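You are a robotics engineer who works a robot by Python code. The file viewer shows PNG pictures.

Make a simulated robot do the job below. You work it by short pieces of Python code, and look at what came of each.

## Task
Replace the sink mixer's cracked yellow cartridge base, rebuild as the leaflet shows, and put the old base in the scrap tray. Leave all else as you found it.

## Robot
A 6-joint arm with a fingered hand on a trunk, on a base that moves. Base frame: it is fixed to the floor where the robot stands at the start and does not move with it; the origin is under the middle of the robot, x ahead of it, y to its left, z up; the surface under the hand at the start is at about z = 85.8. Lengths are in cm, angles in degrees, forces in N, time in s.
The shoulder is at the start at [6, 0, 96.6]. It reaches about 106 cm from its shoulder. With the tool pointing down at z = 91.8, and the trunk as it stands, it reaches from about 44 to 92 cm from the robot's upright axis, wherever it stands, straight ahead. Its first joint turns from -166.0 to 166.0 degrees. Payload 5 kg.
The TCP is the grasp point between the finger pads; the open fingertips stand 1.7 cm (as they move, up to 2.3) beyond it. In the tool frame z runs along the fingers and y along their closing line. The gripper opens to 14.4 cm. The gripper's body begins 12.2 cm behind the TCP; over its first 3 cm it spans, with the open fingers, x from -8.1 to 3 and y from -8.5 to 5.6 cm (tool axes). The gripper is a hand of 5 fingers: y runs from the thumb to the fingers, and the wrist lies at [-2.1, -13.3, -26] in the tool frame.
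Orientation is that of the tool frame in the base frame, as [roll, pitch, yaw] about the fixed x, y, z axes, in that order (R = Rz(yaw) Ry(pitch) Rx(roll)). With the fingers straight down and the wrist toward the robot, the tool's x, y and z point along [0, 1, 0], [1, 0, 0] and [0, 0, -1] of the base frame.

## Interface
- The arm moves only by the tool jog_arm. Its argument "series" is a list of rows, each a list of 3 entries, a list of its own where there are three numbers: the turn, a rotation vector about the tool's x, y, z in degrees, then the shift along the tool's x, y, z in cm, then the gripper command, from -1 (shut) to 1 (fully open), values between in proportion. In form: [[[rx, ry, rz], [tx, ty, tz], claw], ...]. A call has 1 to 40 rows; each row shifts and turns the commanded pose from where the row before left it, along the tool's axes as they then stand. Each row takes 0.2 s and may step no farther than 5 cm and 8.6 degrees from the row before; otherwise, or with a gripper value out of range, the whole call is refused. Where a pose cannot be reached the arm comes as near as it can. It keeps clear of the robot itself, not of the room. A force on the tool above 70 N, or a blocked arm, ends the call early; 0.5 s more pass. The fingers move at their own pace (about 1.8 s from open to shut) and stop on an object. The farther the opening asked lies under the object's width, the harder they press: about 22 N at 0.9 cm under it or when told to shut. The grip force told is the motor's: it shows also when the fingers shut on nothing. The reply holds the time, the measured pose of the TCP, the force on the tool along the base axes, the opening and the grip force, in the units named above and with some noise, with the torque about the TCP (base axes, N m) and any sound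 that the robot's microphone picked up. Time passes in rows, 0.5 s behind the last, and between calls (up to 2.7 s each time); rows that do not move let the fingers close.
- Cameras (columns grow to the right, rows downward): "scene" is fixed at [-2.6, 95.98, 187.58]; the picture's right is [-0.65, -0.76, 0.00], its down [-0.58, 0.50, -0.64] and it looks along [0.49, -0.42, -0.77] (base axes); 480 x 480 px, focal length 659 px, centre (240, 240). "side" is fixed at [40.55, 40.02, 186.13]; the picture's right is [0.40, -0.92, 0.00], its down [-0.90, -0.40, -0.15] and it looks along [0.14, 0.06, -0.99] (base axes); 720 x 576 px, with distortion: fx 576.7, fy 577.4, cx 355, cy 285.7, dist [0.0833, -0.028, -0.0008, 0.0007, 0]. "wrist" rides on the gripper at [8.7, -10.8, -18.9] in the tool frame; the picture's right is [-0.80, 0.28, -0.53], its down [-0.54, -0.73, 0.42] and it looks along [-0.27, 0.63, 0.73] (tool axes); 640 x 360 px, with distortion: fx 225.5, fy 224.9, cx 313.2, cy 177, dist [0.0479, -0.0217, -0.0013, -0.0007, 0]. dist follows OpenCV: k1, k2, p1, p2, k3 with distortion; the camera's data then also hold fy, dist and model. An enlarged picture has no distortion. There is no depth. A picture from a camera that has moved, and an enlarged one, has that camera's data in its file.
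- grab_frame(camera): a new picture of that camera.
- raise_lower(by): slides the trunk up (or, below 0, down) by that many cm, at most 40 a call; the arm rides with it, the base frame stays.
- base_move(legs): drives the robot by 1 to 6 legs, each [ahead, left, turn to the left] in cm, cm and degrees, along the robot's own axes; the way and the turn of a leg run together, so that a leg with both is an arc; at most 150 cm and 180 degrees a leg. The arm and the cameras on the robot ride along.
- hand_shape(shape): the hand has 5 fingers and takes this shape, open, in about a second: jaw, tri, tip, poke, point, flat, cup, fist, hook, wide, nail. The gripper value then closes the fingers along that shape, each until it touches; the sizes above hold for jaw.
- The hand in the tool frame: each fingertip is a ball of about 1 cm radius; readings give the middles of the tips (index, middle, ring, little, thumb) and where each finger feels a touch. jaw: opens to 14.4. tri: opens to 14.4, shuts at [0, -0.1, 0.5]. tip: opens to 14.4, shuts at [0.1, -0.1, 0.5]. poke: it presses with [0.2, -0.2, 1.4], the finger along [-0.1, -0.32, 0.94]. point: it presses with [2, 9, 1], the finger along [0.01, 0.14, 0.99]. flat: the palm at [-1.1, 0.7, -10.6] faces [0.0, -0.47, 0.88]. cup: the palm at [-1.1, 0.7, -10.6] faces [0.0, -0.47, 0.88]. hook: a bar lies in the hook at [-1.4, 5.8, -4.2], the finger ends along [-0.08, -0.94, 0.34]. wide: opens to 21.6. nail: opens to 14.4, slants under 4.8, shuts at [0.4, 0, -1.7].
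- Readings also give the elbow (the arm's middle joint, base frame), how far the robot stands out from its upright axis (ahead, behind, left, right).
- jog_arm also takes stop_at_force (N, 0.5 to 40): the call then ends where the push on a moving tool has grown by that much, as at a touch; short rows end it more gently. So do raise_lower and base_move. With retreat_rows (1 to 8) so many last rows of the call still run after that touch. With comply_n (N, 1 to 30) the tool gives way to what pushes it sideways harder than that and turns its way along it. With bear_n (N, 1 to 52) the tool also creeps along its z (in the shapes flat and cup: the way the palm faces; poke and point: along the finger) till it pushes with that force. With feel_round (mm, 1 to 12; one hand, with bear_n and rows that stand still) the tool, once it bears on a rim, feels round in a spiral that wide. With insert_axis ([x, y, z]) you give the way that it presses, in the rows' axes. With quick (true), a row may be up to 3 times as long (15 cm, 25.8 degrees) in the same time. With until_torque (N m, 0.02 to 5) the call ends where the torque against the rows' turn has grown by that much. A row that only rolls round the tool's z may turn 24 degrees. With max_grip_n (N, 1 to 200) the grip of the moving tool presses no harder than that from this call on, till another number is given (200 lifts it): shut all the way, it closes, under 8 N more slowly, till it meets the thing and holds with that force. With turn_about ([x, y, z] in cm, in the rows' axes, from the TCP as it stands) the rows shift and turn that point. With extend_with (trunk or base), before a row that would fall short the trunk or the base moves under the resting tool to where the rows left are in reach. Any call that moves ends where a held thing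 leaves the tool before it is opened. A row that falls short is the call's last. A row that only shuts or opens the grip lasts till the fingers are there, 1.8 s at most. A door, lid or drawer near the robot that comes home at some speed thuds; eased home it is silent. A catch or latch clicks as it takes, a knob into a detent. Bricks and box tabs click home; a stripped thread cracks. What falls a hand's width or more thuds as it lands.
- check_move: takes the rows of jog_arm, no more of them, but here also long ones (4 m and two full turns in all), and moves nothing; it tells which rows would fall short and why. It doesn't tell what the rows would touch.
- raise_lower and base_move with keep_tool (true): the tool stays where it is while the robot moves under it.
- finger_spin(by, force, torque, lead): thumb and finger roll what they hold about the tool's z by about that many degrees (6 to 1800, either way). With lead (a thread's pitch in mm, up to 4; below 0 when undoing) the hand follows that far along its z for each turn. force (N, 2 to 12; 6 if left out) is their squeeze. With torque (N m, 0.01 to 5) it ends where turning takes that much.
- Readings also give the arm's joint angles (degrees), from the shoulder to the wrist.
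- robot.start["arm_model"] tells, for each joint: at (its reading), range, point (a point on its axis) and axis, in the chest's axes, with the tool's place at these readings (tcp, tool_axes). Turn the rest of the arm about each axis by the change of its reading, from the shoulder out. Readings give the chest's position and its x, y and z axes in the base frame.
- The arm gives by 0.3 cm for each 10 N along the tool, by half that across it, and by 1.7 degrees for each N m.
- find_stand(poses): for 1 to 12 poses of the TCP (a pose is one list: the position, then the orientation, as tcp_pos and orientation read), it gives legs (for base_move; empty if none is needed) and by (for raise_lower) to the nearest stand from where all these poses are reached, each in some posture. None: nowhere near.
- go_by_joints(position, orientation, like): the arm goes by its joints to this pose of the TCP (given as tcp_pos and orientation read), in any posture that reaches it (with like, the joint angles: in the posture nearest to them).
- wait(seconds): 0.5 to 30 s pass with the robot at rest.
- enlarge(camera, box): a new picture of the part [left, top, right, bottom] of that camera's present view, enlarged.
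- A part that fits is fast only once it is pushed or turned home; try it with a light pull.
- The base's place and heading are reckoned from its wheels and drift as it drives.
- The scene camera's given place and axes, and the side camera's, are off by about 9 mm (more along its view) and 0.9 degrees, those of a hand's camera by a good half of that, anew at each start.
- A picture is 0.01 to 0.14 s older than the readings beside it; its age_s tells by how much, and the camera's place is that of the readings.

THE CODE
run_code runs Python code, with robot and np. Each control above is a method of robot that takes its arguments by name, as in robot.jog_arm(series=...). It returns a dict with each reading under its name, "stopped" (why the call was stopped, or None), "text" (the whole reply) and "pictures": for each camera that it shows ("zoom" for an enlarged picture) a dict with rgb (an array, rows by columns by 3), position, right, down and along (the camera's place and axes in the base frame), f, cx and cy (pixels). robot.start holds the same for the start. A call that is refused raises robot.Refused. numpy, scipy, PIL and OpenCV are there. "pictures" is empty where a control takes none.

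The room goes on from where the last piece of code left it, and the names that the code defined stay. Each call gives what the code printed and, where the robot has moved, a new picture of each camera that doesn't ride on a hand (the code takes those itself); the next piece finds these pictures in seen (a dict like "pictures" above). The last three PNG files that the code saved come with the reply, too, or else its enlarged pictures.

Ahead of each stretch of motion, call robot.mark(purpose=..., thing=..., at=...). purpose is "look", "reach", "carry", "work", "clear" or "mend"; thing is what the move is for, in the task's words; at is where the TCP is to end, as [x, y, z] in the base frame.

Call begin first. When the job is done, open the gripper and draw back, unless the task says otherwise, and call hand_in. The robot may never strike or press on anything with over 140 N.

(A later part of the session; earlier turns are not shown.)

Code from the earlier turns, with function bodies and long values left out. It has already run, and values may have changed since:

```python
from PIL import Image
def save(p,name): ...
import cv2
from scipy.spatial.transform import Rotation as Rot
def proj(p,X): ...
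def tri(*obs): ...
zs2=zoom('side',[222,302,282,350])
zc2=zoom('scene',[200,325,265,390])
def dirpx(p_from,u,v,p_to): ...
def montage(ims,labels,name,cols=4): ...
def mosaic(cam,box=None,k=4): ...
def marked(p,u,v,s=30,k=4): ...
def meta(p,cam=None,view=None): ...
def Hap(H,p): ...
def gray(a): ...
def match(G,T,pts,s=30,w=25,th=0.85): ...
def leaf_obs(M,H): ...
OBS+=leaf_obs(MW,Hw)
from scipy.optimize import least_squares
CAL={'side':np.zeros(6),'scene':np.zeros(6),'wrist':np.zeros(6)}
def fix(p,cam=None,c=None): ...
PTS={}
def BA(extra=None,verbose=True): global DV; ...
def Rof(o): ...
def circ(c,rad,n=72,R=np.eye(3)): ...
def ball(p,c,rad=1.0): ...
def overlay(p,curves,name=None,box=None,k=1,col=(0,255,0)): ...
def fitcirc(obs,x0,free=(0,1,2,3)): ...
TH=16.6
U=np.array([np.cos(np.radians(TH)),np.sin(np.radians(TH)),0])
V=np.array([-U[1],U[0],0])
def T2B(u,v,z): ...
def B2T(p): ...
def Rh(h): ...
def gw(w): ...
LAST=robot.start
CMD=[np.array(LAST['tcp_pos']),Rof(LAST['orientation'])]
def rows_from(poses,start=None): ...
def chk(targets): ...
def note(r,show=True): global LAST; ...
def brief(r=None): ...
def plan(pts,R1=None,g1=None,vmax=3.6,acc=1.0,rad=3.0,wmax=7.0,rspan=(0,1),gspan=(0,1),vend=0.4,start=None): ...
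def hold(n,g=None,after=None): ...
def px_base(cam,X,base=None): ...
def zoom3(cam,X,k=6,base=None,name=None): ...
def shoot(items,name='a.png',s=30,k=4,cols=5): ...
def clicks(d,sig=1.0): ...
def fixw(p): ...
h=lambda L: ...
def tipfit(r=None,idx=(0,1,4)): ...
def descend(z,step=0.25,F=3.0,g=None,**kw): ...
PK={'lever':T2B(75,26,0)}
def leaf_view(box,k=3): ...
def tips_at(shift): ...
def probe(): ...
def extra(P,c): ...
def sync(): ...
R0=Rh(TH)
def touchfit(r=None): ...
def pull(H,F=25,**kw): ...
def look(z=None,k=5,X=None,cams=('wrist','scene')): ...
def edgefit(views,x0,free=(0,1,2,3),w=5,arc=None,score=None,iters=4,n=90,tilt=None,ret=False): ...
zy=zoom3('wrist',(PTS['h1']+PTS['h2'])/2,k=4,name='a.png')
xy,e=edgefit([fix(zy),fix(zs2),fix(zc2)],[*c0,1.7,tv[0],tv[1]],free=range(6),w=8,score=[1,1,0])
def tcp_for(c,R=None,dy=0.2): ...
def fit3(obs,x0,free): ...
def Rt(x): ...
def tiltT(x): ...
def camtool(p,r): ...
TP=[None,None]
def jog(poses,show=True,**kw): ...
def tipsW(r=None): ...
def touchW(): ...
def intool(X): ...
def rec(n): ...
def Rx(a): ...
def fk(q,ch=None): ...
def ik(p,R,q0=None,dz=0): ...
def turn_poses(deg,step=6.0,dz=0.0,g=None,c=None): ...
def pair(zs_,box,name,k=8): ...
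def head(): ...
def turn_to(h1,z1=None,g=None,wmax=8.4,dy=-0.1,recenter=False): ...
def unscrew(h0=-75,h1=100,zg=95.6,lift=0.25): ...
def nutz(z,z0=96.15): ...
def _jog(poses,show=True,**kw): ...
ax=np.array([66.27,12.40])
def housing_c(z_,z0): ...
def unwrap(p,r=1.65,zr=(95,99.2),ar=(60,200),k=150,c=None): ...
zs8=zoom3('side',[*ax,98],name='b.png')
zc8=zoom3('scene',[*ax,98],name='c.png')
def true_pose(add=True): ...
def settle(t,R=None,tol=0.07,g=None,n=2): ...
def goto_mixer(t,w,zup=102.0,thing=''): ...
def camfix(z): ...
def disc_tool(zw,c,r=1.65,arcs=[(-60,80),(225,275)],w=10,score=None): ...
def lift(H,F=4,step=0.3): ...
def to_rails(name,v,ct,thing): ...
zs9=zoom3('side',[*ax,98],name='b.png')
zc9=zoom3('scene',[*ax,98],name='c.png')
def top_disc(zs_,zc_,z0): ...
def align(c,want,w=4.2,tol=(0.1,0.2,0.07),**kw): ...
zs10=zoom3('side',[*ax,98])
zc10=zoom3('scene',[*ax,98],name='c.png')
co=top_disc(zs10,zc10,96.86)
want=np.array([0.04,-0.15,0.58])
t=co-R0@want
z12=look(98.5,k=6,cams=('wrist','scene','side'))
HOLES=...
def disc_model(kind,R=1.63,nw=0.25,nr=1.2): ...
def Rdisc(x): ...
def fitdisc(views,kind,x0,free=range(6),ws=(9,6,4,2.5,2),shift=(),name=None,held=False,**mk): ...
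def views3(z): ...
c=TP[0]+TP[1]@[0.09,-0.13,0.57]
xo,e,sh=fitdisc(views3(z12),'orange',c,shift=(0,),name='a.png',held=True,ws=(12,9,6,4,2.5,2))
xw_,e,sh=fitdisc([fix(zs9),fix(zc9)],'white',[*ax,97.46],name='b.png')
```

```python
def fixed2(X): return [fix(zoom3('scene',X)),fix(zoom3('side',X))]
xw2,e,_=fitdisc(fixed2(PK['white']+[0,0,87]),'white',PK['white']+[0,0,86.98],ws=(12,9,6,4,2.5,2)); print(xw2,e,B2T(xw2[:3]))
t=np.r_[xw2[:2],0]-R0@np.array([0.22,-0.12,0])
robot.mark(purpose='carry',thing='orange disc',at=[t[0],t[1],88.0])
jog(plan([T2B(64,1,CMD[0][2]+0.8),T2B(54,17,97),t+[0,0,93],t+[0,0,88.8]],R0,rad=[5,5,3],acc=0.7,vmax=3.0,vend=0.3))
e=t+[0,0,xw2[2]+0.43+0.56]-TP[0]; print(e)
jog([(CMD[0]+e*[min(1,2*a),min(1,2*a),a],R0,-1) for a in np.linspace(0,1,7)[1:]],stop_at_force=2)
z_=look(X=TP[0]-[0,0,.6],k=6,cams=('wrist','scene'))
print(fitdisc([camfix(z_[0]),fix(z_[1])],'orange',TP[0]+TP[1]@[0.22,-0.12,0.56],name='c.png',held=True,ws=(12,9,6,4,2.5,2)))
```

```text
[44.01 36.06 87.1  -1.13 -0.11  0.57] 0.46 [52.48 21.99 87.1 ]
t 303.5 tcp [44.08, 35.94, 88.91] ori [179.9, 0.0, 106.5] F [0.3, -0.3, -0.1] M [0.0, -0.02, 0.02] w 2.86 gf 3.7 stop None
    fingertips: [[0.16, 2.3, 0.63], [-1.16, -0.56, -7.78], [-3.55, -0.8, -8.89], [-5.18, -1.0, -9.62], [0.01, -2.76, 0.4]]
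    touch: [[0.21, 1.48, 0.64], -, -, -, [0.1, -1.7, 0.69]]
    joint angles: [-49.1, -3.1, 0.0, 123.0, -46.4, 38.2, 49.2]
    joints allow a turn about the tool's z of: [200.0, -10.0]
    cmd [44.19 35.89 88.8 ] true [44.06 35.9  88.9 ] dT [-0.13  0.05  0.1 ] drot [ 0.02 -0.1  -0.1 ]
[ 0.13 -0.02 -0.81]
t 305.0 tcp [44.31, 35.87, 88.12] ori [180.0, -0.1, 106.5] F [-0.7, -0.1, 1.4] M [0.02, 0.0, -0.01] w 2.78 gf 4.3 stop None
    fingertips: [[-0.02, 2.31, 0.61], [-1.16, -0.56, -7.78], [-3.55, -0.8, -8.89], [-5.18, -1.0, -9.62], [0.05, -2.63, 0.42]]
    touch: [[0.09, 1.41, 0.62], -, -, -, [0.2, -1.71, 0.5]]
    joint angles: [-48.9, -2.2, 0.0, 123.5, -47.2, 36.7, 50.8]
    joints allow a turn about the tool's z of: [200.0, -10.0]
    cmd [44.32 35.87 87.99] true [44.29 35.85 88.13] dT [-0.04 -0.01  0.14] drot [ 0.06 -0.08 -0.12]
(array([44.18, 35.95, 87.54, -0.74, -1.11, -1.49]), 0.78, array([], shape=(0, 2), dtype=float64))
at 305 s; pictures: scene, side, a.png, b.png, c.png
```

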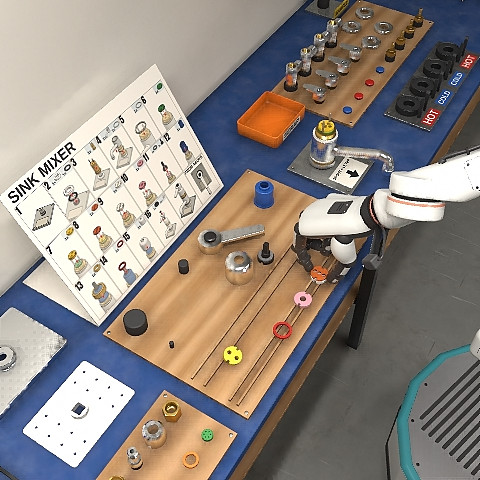

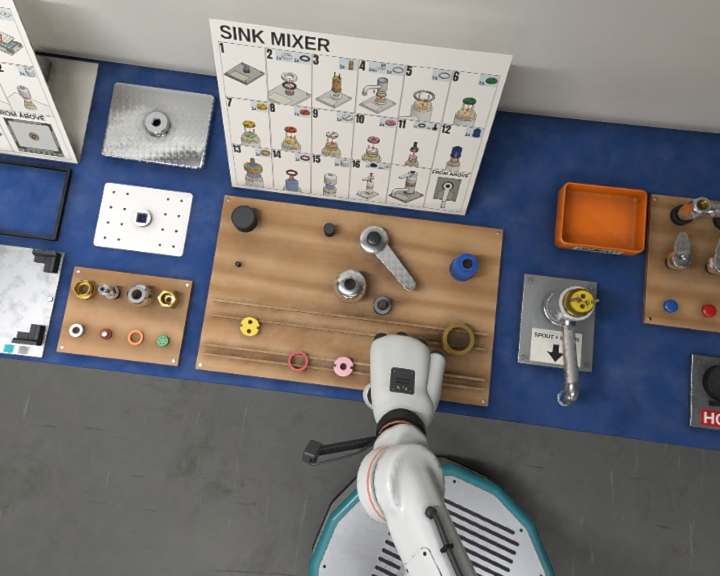

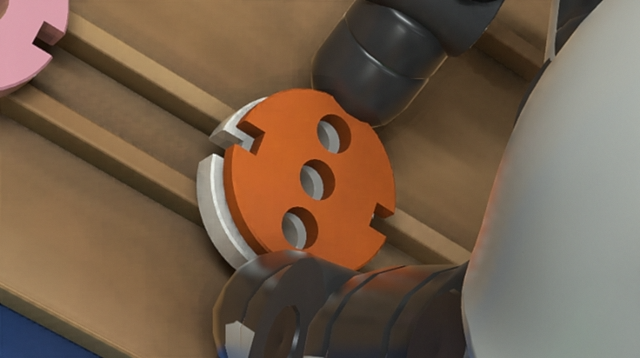

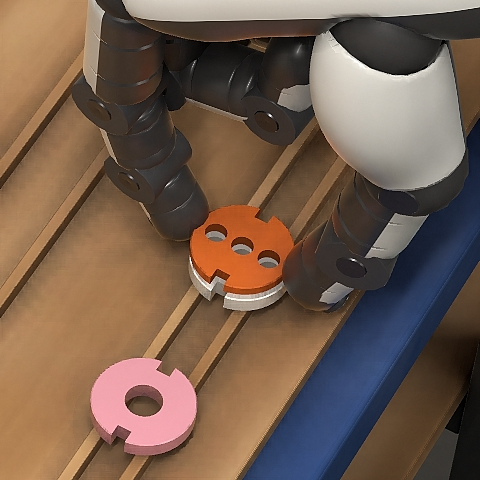

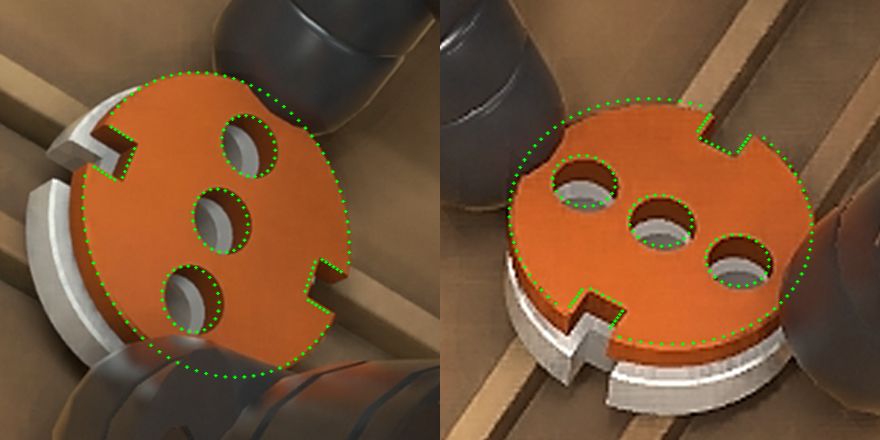

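```python
rec('orange_place')
robot.mark(purpose='clear',thing='orange disc',at=(CMD[0]+[0,0,5]).tolist())
jog([(CMD[0],CMD[1],gw(w)) for w in (3.4,4.0,4.6)],show=False)
zs11=zoom3('side',[*ax,98],name='b.png'); zc11=zoom3('scene',[*ax,98],name='c.png')
cy=top_disc(zs11,zc11,96.46); cy[2]=96.46
want=np.array([0.06,-0.15,0.6])
goto_mixer(cy-R0@want+[0,0,1.0],4.8,thing='cracked yellow base')
ct=align(cy,want,w=4.3,tol=(0.1,0.2,0.09))
```

```text
disc [66.23 12.4  96.42  1.65] 0.22
t 310.6 tcp [66.34, 12.42, 98.2] ori [-180.0, -0.1, 106.7] F [0.2, 0.1, -0.7] M [0.02, 0.0, -0.01] w 4.59 gf 0.1 stop None
    fingertips: [[-0.01, 3.47, 0.58], [-1.17, -0.64, -6.72], [-3.65, -1.0, -7.89], [-5.24, -1.18, -8.77], [0.05, -3.45, 0.46]]
    joint angles: [-7.7, 6.5, 0.0, 98.8, -2.7, 44.4, -25.5]
    joints allow a turn about the tool's z of: [130.0, -100.0]
    cmd [66.38 12.39 98.05] true [66.37 12.5  98.22] dT [0.02 0.11 0.18] drot [ 0.1  -0.02  0.05]
   in tool [-0.08 -0.16  1.76] 0.34 by pose [-0.06 -0.16  1.76]
   in tool [ 0.07 -0.1   0.47] 0.22 by pose [ 0.11 -0.01  0.43]
   in tool [ 0.   -0.25  0.55] 0.31 by pose [ 0.09 -0.19  0.55]
at 313 s; pictures: scene, side, b.png, c.png, a.png
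```

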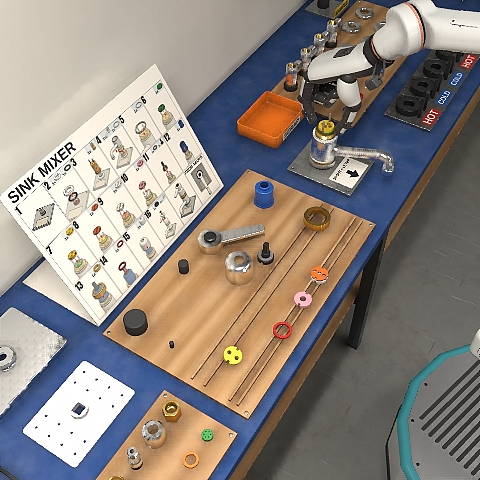

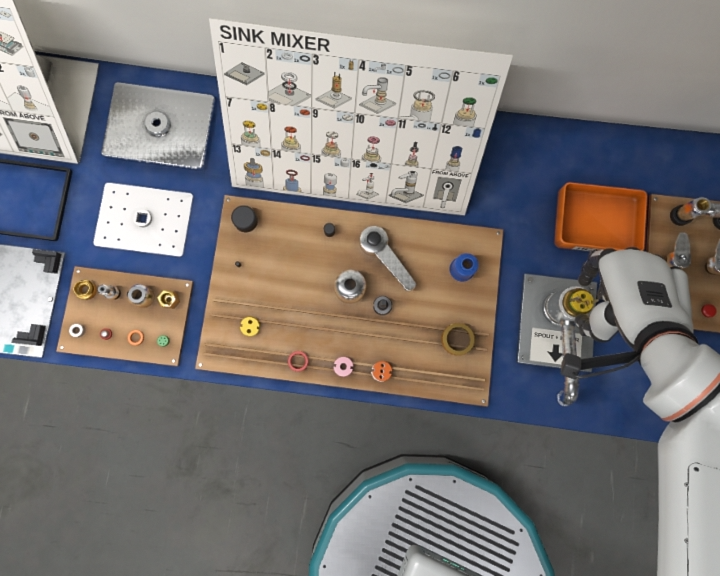

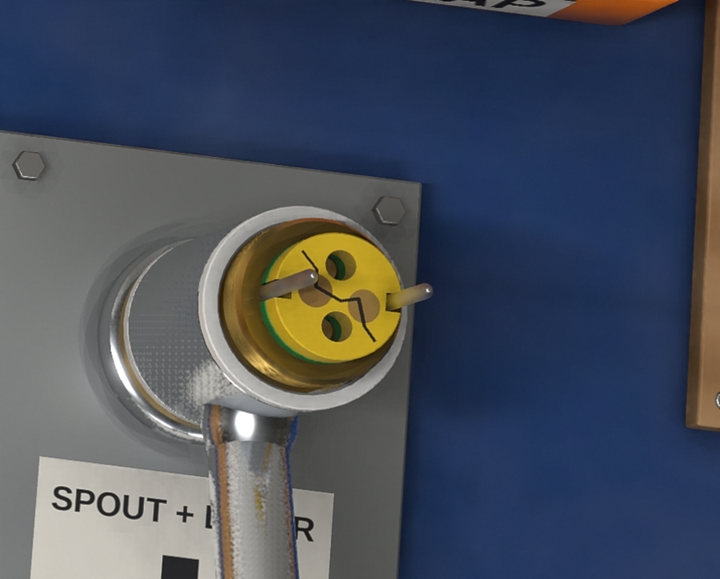

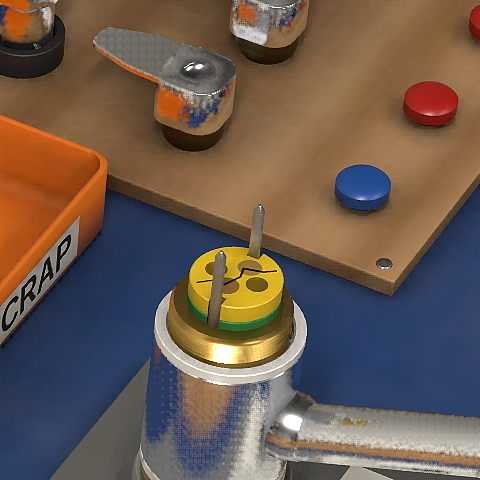

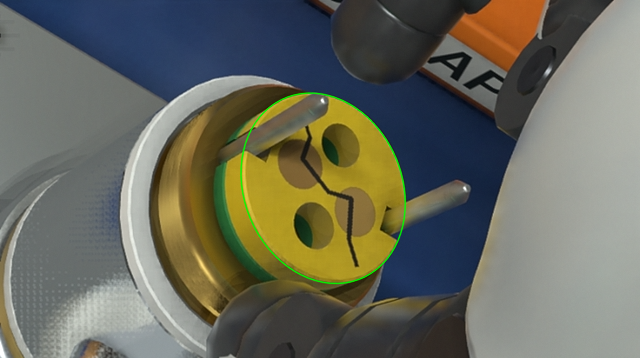

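```python
jog(hold(3,-1),max_grip_n=5); print(touchW()); rec('old_pick')
robot.mark(purpose='carry',thing='cracked yellow base',at=(CMD[0]+[0,0,3.7]).tolist())
lift(3.7)
z13=look(98.2,k=6,cams=('wrist','scene','side'))
```

```text
t 314.7 tcp [66.43, 12.4, 97.02] ori [-180.0, -0.1, 106.7] F [0.7, -1.1, 0.6] M [-0.02, 0.02, 0.02] w 2.9 gf 5.5 stop None
    mean force: [-0.12, -0.07, 0.3]
    fingertips: [[0.07, 2.33, 0.46], [-1.24, -0.62, -7.49], [-3.52, -1.02, -8.62], [-5.09, -1.06, -9.49], [0.02, -2.71, 0.39]]
    touch: [[0.16, 1.5, 0.52], -, -, -, [0.07, -1.83, 0.63]]
    joint angles: [-7.7, 7.0, 0.0, 99.9, -2.0, 42.7, -25.4]
    joints allow a turn about the tool's z of: [130.0, -100.0]
    cmd [66.43 12.3  97.  ] true [66.43 12.37 97.04] dT [0.02 0.07 0.04] drot [ 0.1  -0.02  0.04]
[array([67.82, 12.95, 96.53]), None, None, None, array([64.66, 11.91, 96.41])]
t 318.0 tcp [66.42, 12.34, 100.7] ori [-180.0, -0.1, 106.7] F [0.3, -0.5, 0.2] M [-0.03, -0.01, 0.0] w 3.08 gf 3.4 stop None
    fingertips: [[0.03, 2.42, 0.63], [-1.3, -0.45, -7.65], [-3.59, -0.86, -8.68], [-5.12, -1.05, -9.45], [0.02, -2.71, 0.39]]
    touch: [[0.13, 1.62, 0.65], -, -, -, [0.08, -1.7, 0.63]]
    joint angles: [-7.6, 5.9, 0.0, 95.8, -4.5, 48.6, -26.0]
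    joints allow a turn about the tool's z of: [120.0, -100.0]
    cmd [ 66.43  12.31 100.7 ] true [ 66.44  12.35 100.74] dT [0.02 0.04 0.04] drot [ 0.12 -0.05  0.  ]
at 318 s; pictures: scene, side, a.png, b.png, c.png
```

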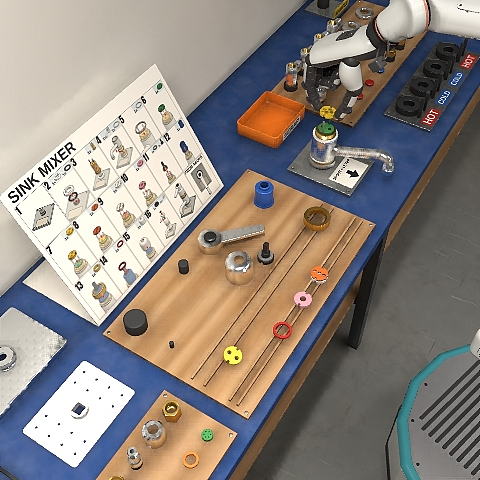

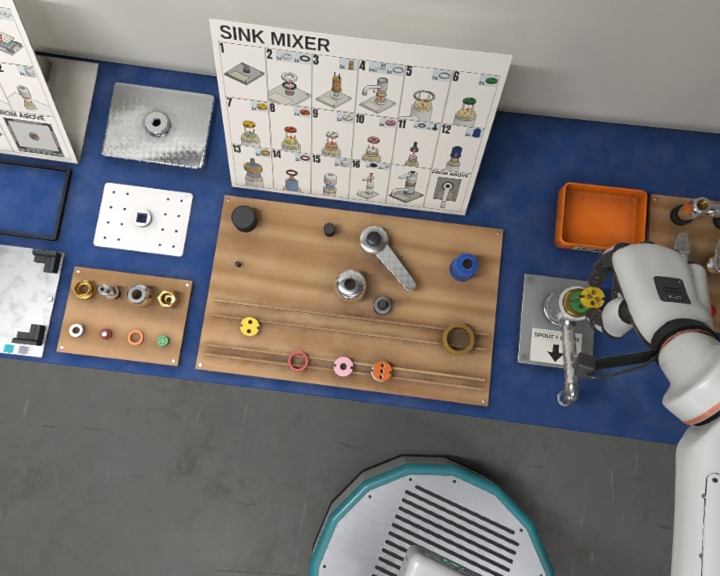

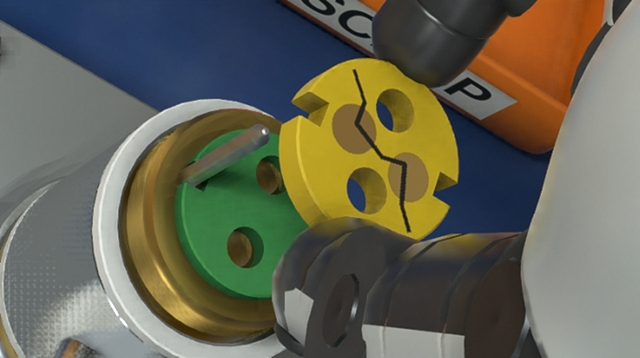

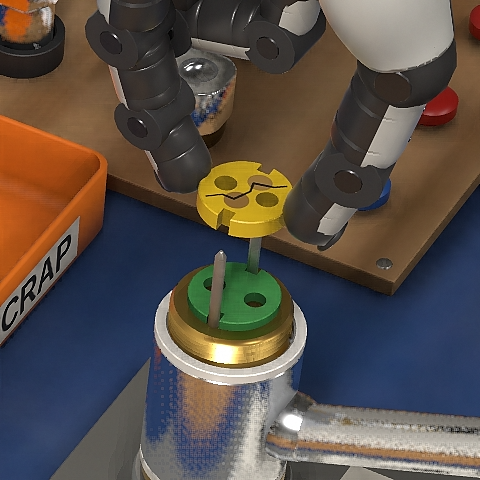

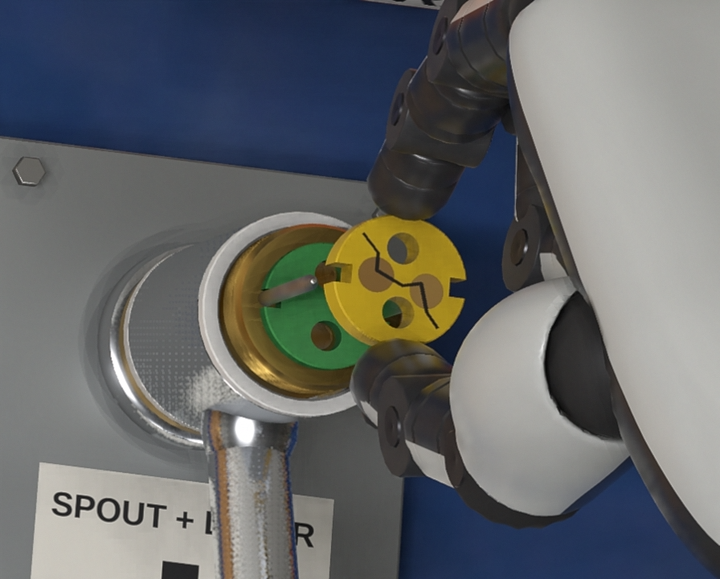

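```python
zt_=zoom3('side',T2B(83,-12.4,88),k=5); zt2=zoom3('scene',T2B(83,-12.4,88),k=5)
inner=[T2B(u,v,88.75) for u,v in ((78.1,-6.0),(88.15,-6.0),(88.15,-18.9),(78.1,-18.9),(78.1,-6.0))]
overlay(fix(zt2),[np.array(inner)],'c.png',k=2)
t=T2B(83.05,-12.0,0)
robot.mark(purpose='carry',thing='cracked yellow base',at=[t[0],t[1],88.6])
jog(plan([T2B(76,-9.5,101.2),t+[0,0,96],t+[0,0,90.2]],R0,rad=[5,4],acc=0.7,vmax=3.0,vend=0.3))
z_=look(X=TP[0]-[0,0,.6],k=3,cams=('wrist','scene'))
```

```text
t 320.8 tcp [83.14, 12.31, 90.34] ori [-179.9, -0.1, 106.7] F [-0.2, -1.0, 0.5] M [-0.02, -0.01, 0.01] w 2.9 gf 5.4 stop None
    fingertips: [[0.12, 2.36, 0.64], [-1.22, -0.46, -8.01], [-3.56, -0.69, -8.99], [-5.26, -0.91, -9.81], [0.02, -2.71, 0.39]]
    touch: [[0.18, 1.46, 0.64], -, -, -, [0.05, -1.82, 0.62]]
    joint angles: [-5.6, 36.8, 0.0, 67.4, -1.6, 46.2, -28.9]
    joints allow a turn about the tool's z of: [80.0, -50.0]
    cmd [83.02 12.23 90.2 ] true [83.17 12.29 90.28] dT [0.16 0.01 0.09] drot [0.13 0.05 0.05]
at 321 s; pictures: scene, side, c.png, a.png, b.png
```

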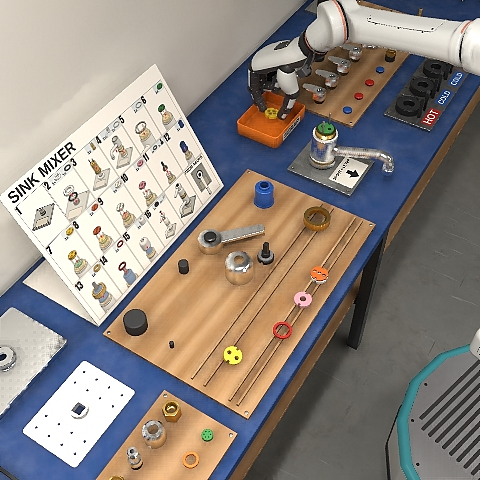

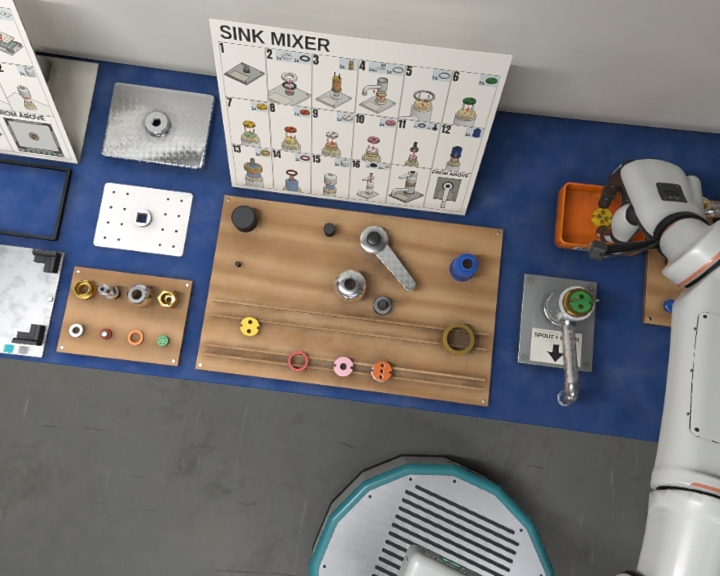

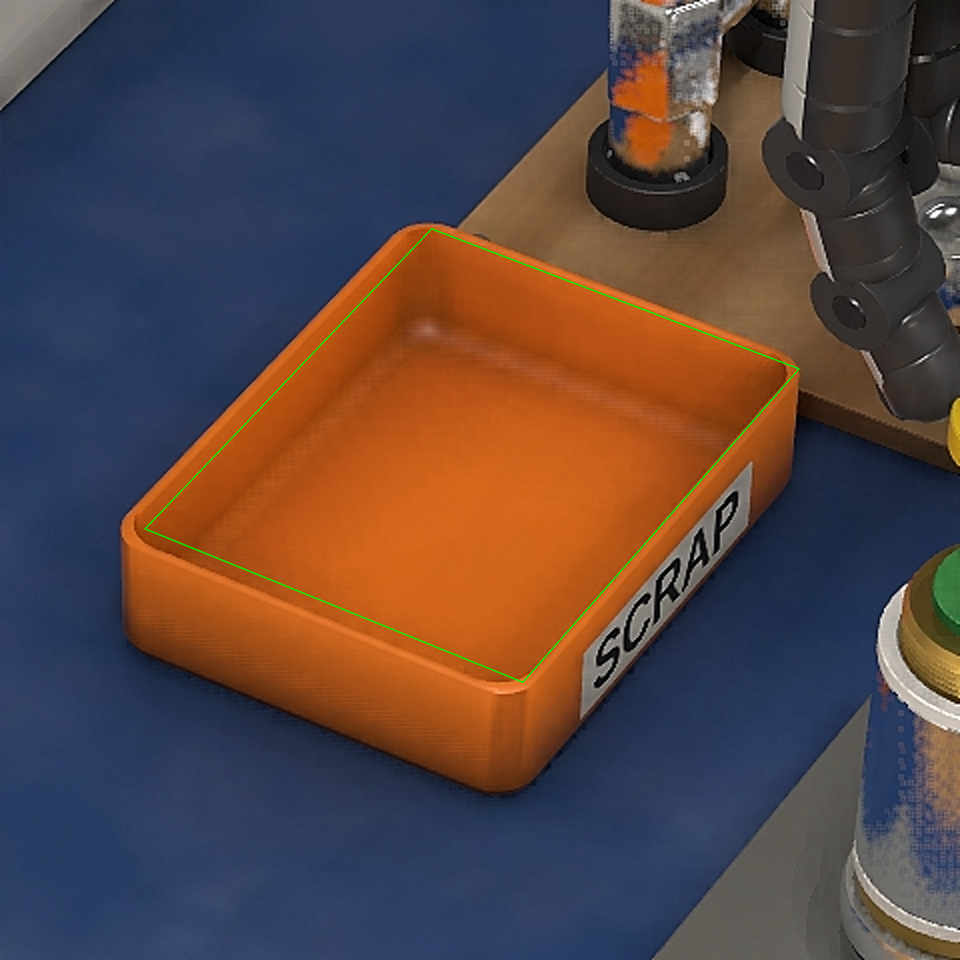

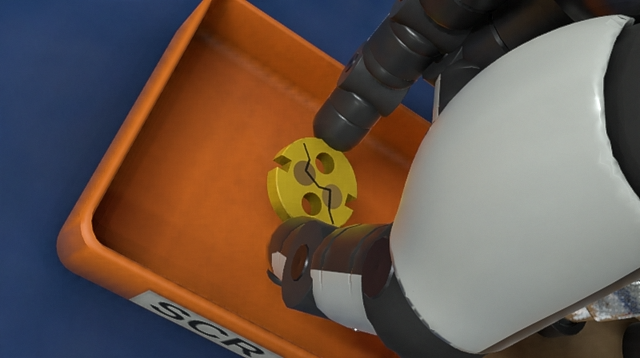

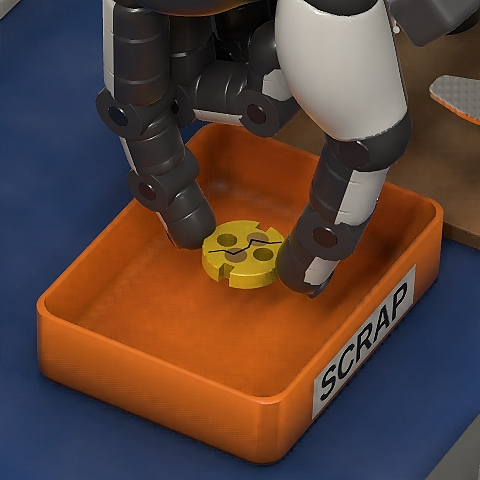

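```python
descend(88.3,step=0.4,F=2.0,show=False); print(TP[0],LAST['stopped'])
robot.mark(purpose='clear',thing='cracked yellow base',at=(CMD[0]+[0,0,8]).tolist())
jog([(CMD[0],CMD[1],gw(w)) for w in (3.4,4.0)])
zoom3('scene',T2B(83,-12.4,87),name='b.png')
vw=fixed2(xy[:3])+[fix(zy)]
xn,e,sh=fitdisc(vw,'yellow',[*xy[:3],0,-16.4,0],shift=(2,),name='a.png'); print(xn,e,sh,B2T(xn[:3]))
R90=Rh(TH+90)
print(chk([(T2B(78,-5,104),Rh(25)),(T2B(62,30,100),Rh(80)),(np.r_[xn[:2],95],R90),(np.r_[xn[:2],87.5],R90),(T2B(59.7,45,87.5),R90)]))
print(ik(np.r_[xn[:2],87.5],R90,q0=[-45,25,0,90,20,70,-100]))
```

```text
[83.04 12.18 88.28] None
t 323.8 tcp [83.04, 12.06, 88.33] ori [-180.0, -0.1, 106.7] F [-0.5, 0.2, 0.1] M [0.01, -0.03, -0.01] w 4.09 gf 0.0 stop None
    mean force: [0.0, -0.13, 0.05]
    fingertips: [[-0.02, 3.07, 0.63], [-1.2, -0.79, -7.06], [-3.46, -1.19, -8.22], [-5.13, -1.06, -8.91], [0.04, -3.08, 0.37]]
    joint angles: [-5.5, 37.2, 0.0, 69.4, -0.1, 43.3, -29.0]
    joints allow a turn about the tool's z of: [80.0, -50.0]
    cmd [83.03 12.23 88.29] true [83.04 12.19 88.3 ] dT [-0.   -0.03  0.01] drot [ 0.09 -0.01  0.09]
[ 41.86  59.64  86.91  -1.08 -16.34  -1.97] 0.46 [[0.5  1.85]] [57.15 45.19 86.91]
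every row is in reach
fingertips at the last pose, as now bent (base frame): [[43.5, 63.1, 86.9], [45.7, 59.8, 94.5], [48.0, 60.1, 95.7], [49.7, 60.6, 96.4], [45.2, 57.2, 87.1]]
(array([-49.,  35.,  75.,  21.,  65., -94.]), np.float64(0.0))
at 324 s; pictures: scene, side, b.png, a.png
```

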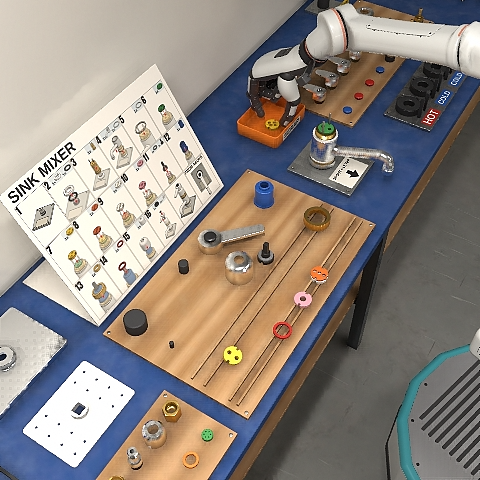

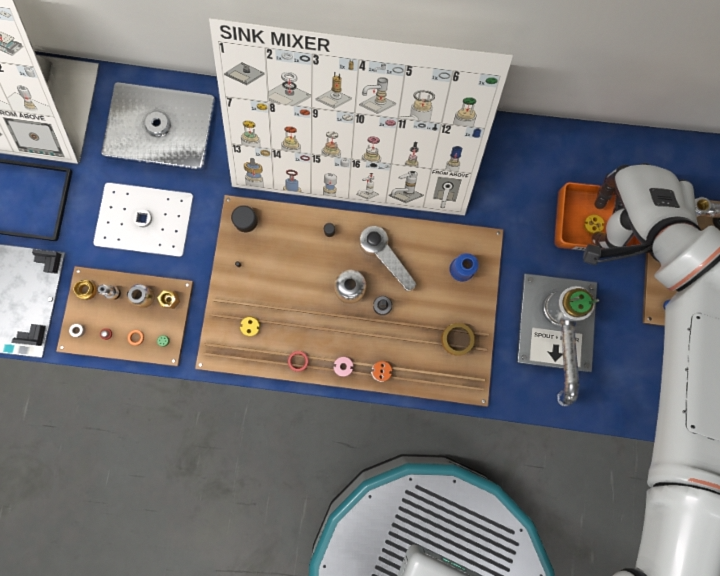

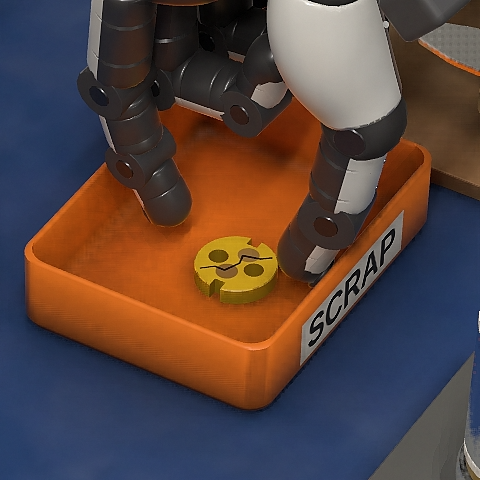

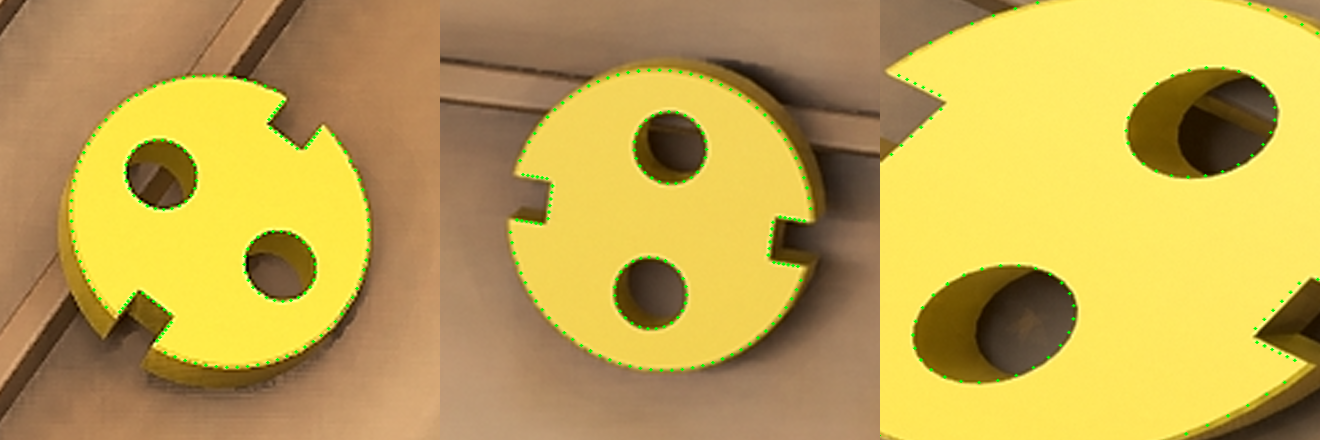

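```python
Rn=Rh(TH+90-2)
want=np.array([0.02,-0.15,0.68])
t=xn[:3]-Rn@want
robot.mark(purpose='reach',thing='new yellow base',at=t.tolist())
p_=plan([CMD[0]+[0,0,12],T2B(72,12,101),t+[0,0,10],t+[0,0,1.2]],Rn,gw(4.8),rad=[5,8,5],rspan=(0.15,0.85),gspan=(.2,.7),acc=0.8,vend=0.3,vmax=4.2)
print(len(p_),robot.check_move(series=rows_from(p_))['text'].split('\n')[0]); jog(p_)
z_=look(X=xn[:3],k=6,cams=('wrist','scene','side'))
x,e,sh=fitdisc([camfix(z_[0])],'yellow',xn,free=(0,1),ws=(12,9,6,4,2.5),nw=.235,nr=1.22); print(x,e,intool(x[:3]),intool(xn[:3]))
```

```text
27 every row is in reach
t 329.8 tcp [41.72, 60.05, 88.7] ori [179.8, -0.1, -165.6] F [-0.8, -0.2, -0.3] M [-0.01, -0.02, 0.02] w 4.65 gf 0.0 stop None
    fingertips: [[0.01, 3.29, 0.62], [-1.34, -0.51, -6.65], [-3.53, -1.05, -7.86], [-5.15, -1.18, -8.76], [0.06, -3.46, 0.37]]
    joint angles: [-49.1, 33.0, 0.0, 75.5, 20.3, 63.9, -90.3]
    joints allow a turn about the tool's z of: [40.0, -50.0]
    cmd [41.84 59.79 88.8 ] true [41.79 60.08 88.72] dT [ 0.03  0.29 -0.08] drot [ 0.18  0.1  -0.29]
[ 42.04  59.82  86.91  -1.08 -16.34  -1.97] 0.44 [-0.19 -0.32  1.8 ] [ 0.04 -0.45  1.8 ]
at 330 s; pictures: scene, side, a.png, b.png, c.png
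```

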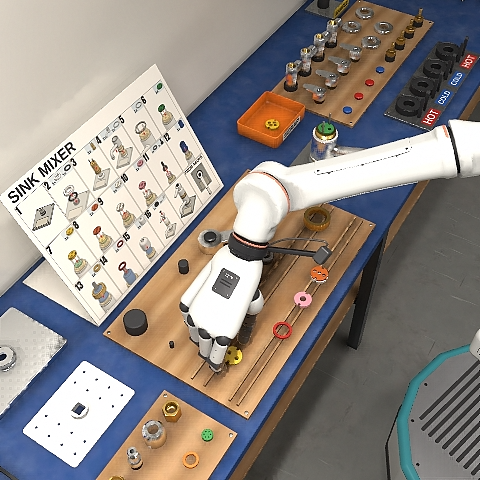

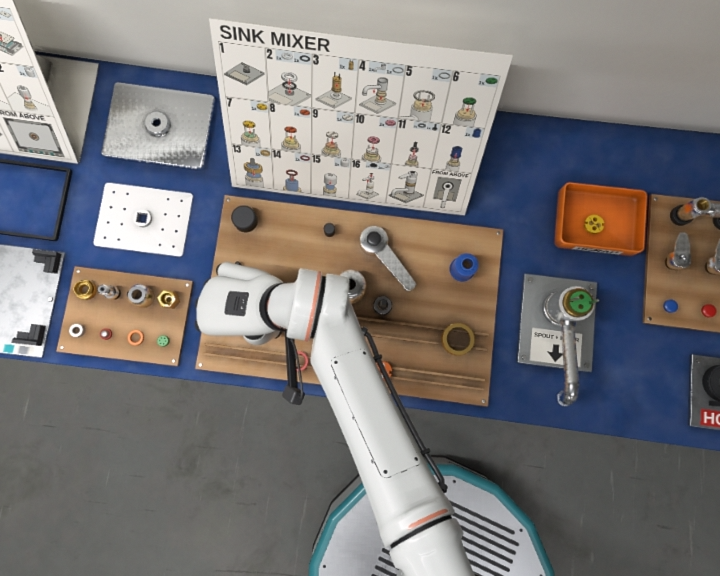

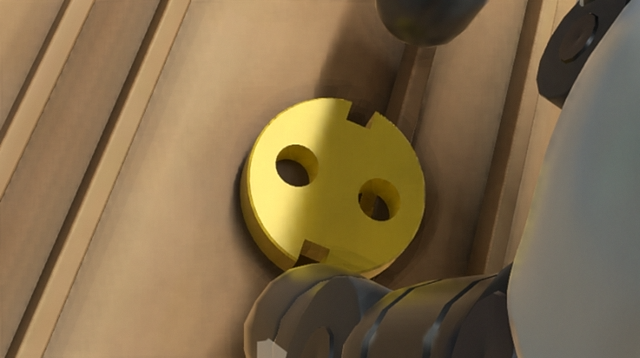

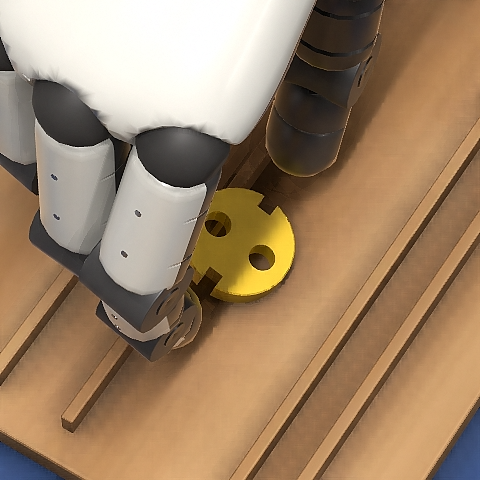

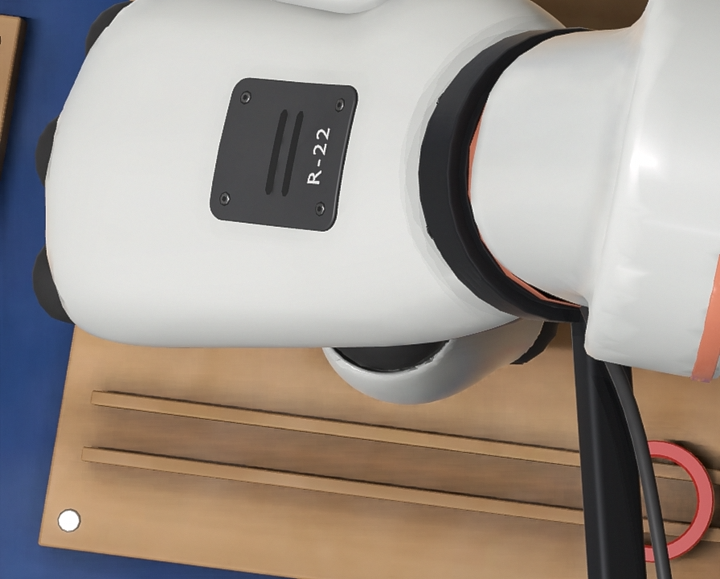

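```python
b=robot.grab_frame(camera='wrist')['pictures']['wrist']; save(b,'b.png')
print({n:px_base('wrist',PTS[n],b).round() for n in('sBL','lb1','lb2','w1','w2','w3','w4','h1','h2','small','big','sTL')})
shoot([('wrist',n,None) for n in('sBL','lb1','lb2','w3','h1','h2')],s=45,k=3,cols=3)
p=fix(z_[1]); overlay(p,[ball(p,t,.9) for t in tipsW()[[0,4]]],'c.png',k=2);
```

```text
{'sBL': array([264., 153.]), 'lb1': array([353., 180.]), 'lb2': array([277., 130.]), 'w1': array([416., 207.]), 'w2': array([386., 139.]), 'w3': array([382., 184.]), 'w4': array([414., 161.]), 'h1': array([309., 235.]), 'h2': array([295., 229.]), 'small': array([378., 242.]), 'big': array([430., 266.]), 'sTL': array([427., 254.])}
at 330 s; pictures: b.png, a.png, c.png
```

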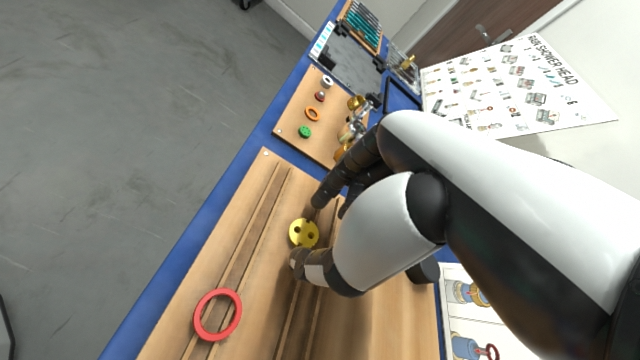

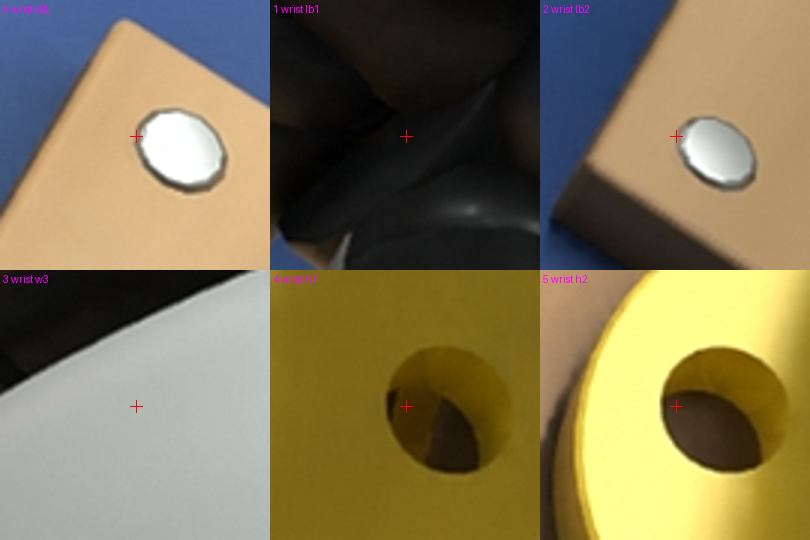

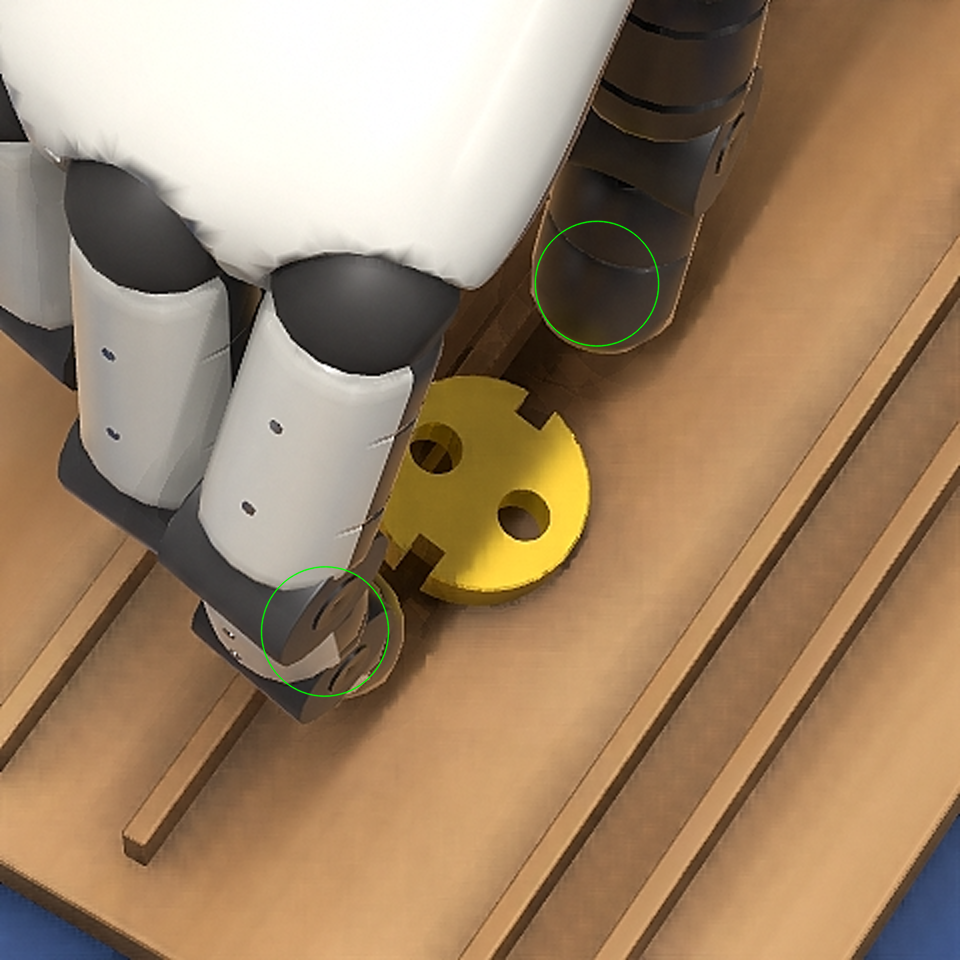

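```python
clicks({0:(182,150),2:(718,153),4:(450,409),5:(724,409)},1.5)
import inspect
CAL0={k:v.copy() for k,v in CAL.items()}; PTS0={k:v.copy() for k,v in PTS.items()}
DVS=[.06,.06,.06,.07,.07,.07]
def BA(extra=None,verbose=True):
    from collections import Counter
    cnt=Counter(o[1] for o in OBS); names=[n for n in cnt if cnt[n]>=2]
    obs=[o for o in OBS if cnt[o[1]]>=2]
    views=sorted({o[0]['view'] for o in obs if o[0]['cam']=='wrist'})
    X0=[PTS[n] if n in PTS else tri(*[(fix(o[0]),o[2],o[3]) for o in obs if o[1]==n])[0] for n in names]
    idx={n:i for i,n in enumerate(names)}; groups={}
    for o in obs: groups.setdefault((o[0]['cam'],o[0].get('view'),o[0]['f'],o[0]['cx'],o[0]['cy']),[]).append(o)
    G=[(g[0][0],np.array([idx[o[1]] for o in g]),np.array([[o[2],o[3]] for o in g]),np.array([o[4] for o in g]),[o[1] for o in g]) for g in groups.values()]
    nv=len(views)
    def unpack(x): return dict(side=x[:6],scene=x[6:12],wrist=x[12:18]),x[18:18+6*nv].reshape(-1,6),x[18+6*nv:].reshape(-1,3)
    def res(x):
        c,dv,X=unpack(x); r=[]
        for m,ii,uv,sg,nm in G:
            cc=c[m['cam']]+(dv[views.index(m['view'])] if m['cam']=='wrist' else 0)
            r.append(((np.atleast_2d(proj(fix(m,c=cc),X[ii]))-uv)/sg[:,None]).ravel())
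        r+= [c['side']/[.6,.6,1.2,.6,.6,.6],c['scene']/[.6,.6,1.2,.6,.6,.6],c['wrist']/[.3,.3,.5,.35,.35,.35],(dv/DVS).ravel()]
        if extra: r.append(np.array(extra({n:X[i] for n,i in idx.items()},c)))
        return np.concatenate(r)
    s=least_squares(res,np.r_[CAL['side'],CAL['scene'],CAL['wrist'],np.zeros(6*nv),np.ravel(X0)],loss='soft_l1',f_scale=2.5,x_scale='jac',max_nfev=40)
    c,dv,X=unpack(s.x); CAL.update({k:v.copy() for k,v in c.items()}); PTS.update({n:X[i] for n,i in idx.items()})
    global DV; DV={v:dv[i] for i,v in enumerate(views)}
    if verbose: print('cost',s.cost,CAL); print(dv)
BA(extra)
for n in('stem','b1','sTR','sBR','sBL','h1','h2','mid'): print(n,PTS[n],PTS[n]-PTS0[n])
print(LAST['robot x, y, heading'],LAST['chest position'],LAST['chest axes'])
```

```text
cost 11.766732995702318 {'side': array([-0.01, -0.32,  0.51,  0.32,  0.26, -0.13]), 'scene': array([ 0.21, -0.07, -1.04, -0.44, -0.27,  0.63]), 'wrist': array([-0.14,  0.09, -0.17,  0.26,  0.18,  0.13])}
[[ 0.   -0.   -0.02  0.07  0.01 -0.08]
 [-0.02  0.04 -0.02 -0.04 -0.02 -0.  ]
 [-0.02  0.03  0.04 -0.03 -0.02  0.04]
 [ 0.03  0.01  0.01 -0.01  0.04 -0.  ]
 [ 0.03 -0.07  0.01  0.01  0.02  0.05]
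 [-0.03 -0.01 -0.03  0.01 -0.02 -0.  ]]
stem [ 66.28  12.5  102.59] [0.04 0.13 0.04]
b1 [69.13 18.85 86.38] [ 0.05  0.12 -0.01]
sTR [74.77 26.89 85.85] [ 0.06  0.12 -0.  ]
sBR [46.6  18.45 85.86] [ 0.02  0.15 -0.  ]
sBL [32.73 64.85 85.85] [ 0.05  0.22 -0.  ]
h1 [42.66 60.04 87.18] [0.05 0.2  0.01]
h2 [41.17 59.65 86.73] [0.05 0.2  0.01]
mid [62.9  54.35 88.22] [0.08 0.17 0.  ]
[0.01, -0.14, 0.0] [0.05, 0.22, 96.61] [[1.0, 0.0, -0.0008], [0.0, 1.0, -0.002], [0.0008, 0.002, 1.0]]
at 330 s; pictures: none, as the robot has not moved
```

```python
ps8,pc8=fix(zs8),fix(zc8)
pinL,e1=tri((ps8,313,276),(pc8,220,252)); pinR,e2=tri((ps8,427,291),(pc8,260,206)); print(pinL,pinR,(pinL+pinR)/2)
DM=dict(nw=.235,nr=1.22)
for zz,k,z0 in(((zs8,zc8),'pink',98),((zs9,zc9),'white',97.46),((zs10,zc10),'orange',96.86),((zs11,zc11),'yellow',96.46)):
    print(k,fitdisc([fix(a) for a in zz],k,[66.3,12.52,z0],**DM)[:2])
zg_=[zoom3('side',[*ax,96]),zoom3('scene',[*ax,96])]
xg,e,_=fitdisc([fix(a) for a in zg_],'green',[66.3,12.52,95.78],name='b.png',**DM); print('green',xg,e)
zs2f,zc2f=fix(zs2),fix(zc2)
xn,e,sh=fitdisc([zs2f,zc2f],'yellow',[xn[0]+.05,xn[1]+.2,*xn[2:]],**DM); print(xn,e,B2T(xn[:3]))
def held_tool(zw,kind,x,ws=(12,9,6,4,2.5),**kw):
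    p=camfix(zw); x1,e,_=fitdisc([p],kind,x,free=(0,1),ws=ws,**DM,**kw)
    d=x1[:3]-p['position']; d/=np.linalg.norm(d); X=p['position']+d*((np.array(x[:3])-p['position'])@d)
    return intool(X),e
ct,e=held_tool(z_[0],'yellow',xn); print(ct,e,intool(xn[:3]))
```

```text
[65.9  13.94 98.6 ] [66.68 11.18 98.64] [66.29 12.56 98.62]
pink (array([66.32, 12.52, 98.01,  0.23,  0.65,  0.36]), 0.25)
white (array([66.33, 12.51, 97.43,  0.03,  0.22,  0.33]), 0.46)
orange (array([66.27, 12.54, 96.86, -0.36,  0.12,  0.08]), 0.44)
yellow (array([66.29, 12.5 , 96.46,  0.2 ,  0.28,  0.13]), 0.26)
green [66.28 12.51 95.74 -1.27 -0.36 -0.16] 0.48
[ 41.91  59.83  86.92  -0.7  -17.12  -1.83] 0.39 [57.25 45.37 86.92]
[-0.05 -0.26  1.79] 0.45 [-0.06 -0.27  1.79]
at 330 s; pictures: b.png
```

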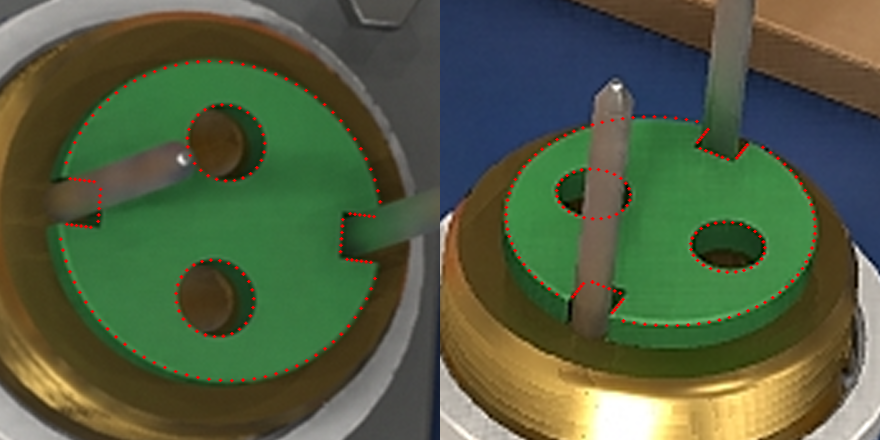

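```python
ax=np.array([66.30,12.52])
d=TP[1]@np.array([ct[0]+0.03,ct[1]+0.15,0]); dz=87.35-TP[0][2]
n=9
jog([(CMD[0]+d*min(1,2*a)+[0,0,dz*a],Rn,gw(4.2)) for a in np.linspace(0,1,n+1)[1:]],stop_at_force=2.0)
z_=look(X=xn[:3],k=6,cams=('wrist','scene')); print(held_tool(z_[0],'yellow',xn),intool(xn[:3]))
```

```text
command moved by [-0.03  0.04  0.13] 0.02
t 332.3 tcp [41.87, 59.66, 87.56] ori [179.9, -0.1, -165.6] F [-0.1, -0.6, 1.1] M [-0.01, 0.0, 0.01] w 4.09 gf 0.0 stop stopped in row 9: the force on the tool changed by as much as was asked; the commanded pose now lies on the row's line, as far along as the tool got
    fingertips: [[-0.06, 3.14, 0.63], [-1.34, -0.51, -6.65], [-3.53, -1.05, -7.86], [-5.15, -1.18, -8.76], [-0.03, -3.31, 0.49]]
    touch: [[0.46, 3.39, 1.72], -, -, -, [0.52, -3.69, 1.78]]
    joint angles: [-48.8, 33.2, 0.0, 76.7, 21.3, 62.7, -91.2]
    joints allow a turn about the tool's z of: [40.0, -50.0]
    stopped in row 9: the force on the tool changed by as much as was asked; the commanded pose now lies on the row's line, as far along as the tool got
    cmd [41.85 59.72 87.56] true [41.96 59.7  87.63] dT [ 0.1  -0.06  0.07] drot [ 0.17  0.1  -0.23]
(array([0.01, 0.13, 0.71]), 0.36) [0.02 0.14 0.71]
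at 332 s; pictures: scene, side, a.png, b.png
```

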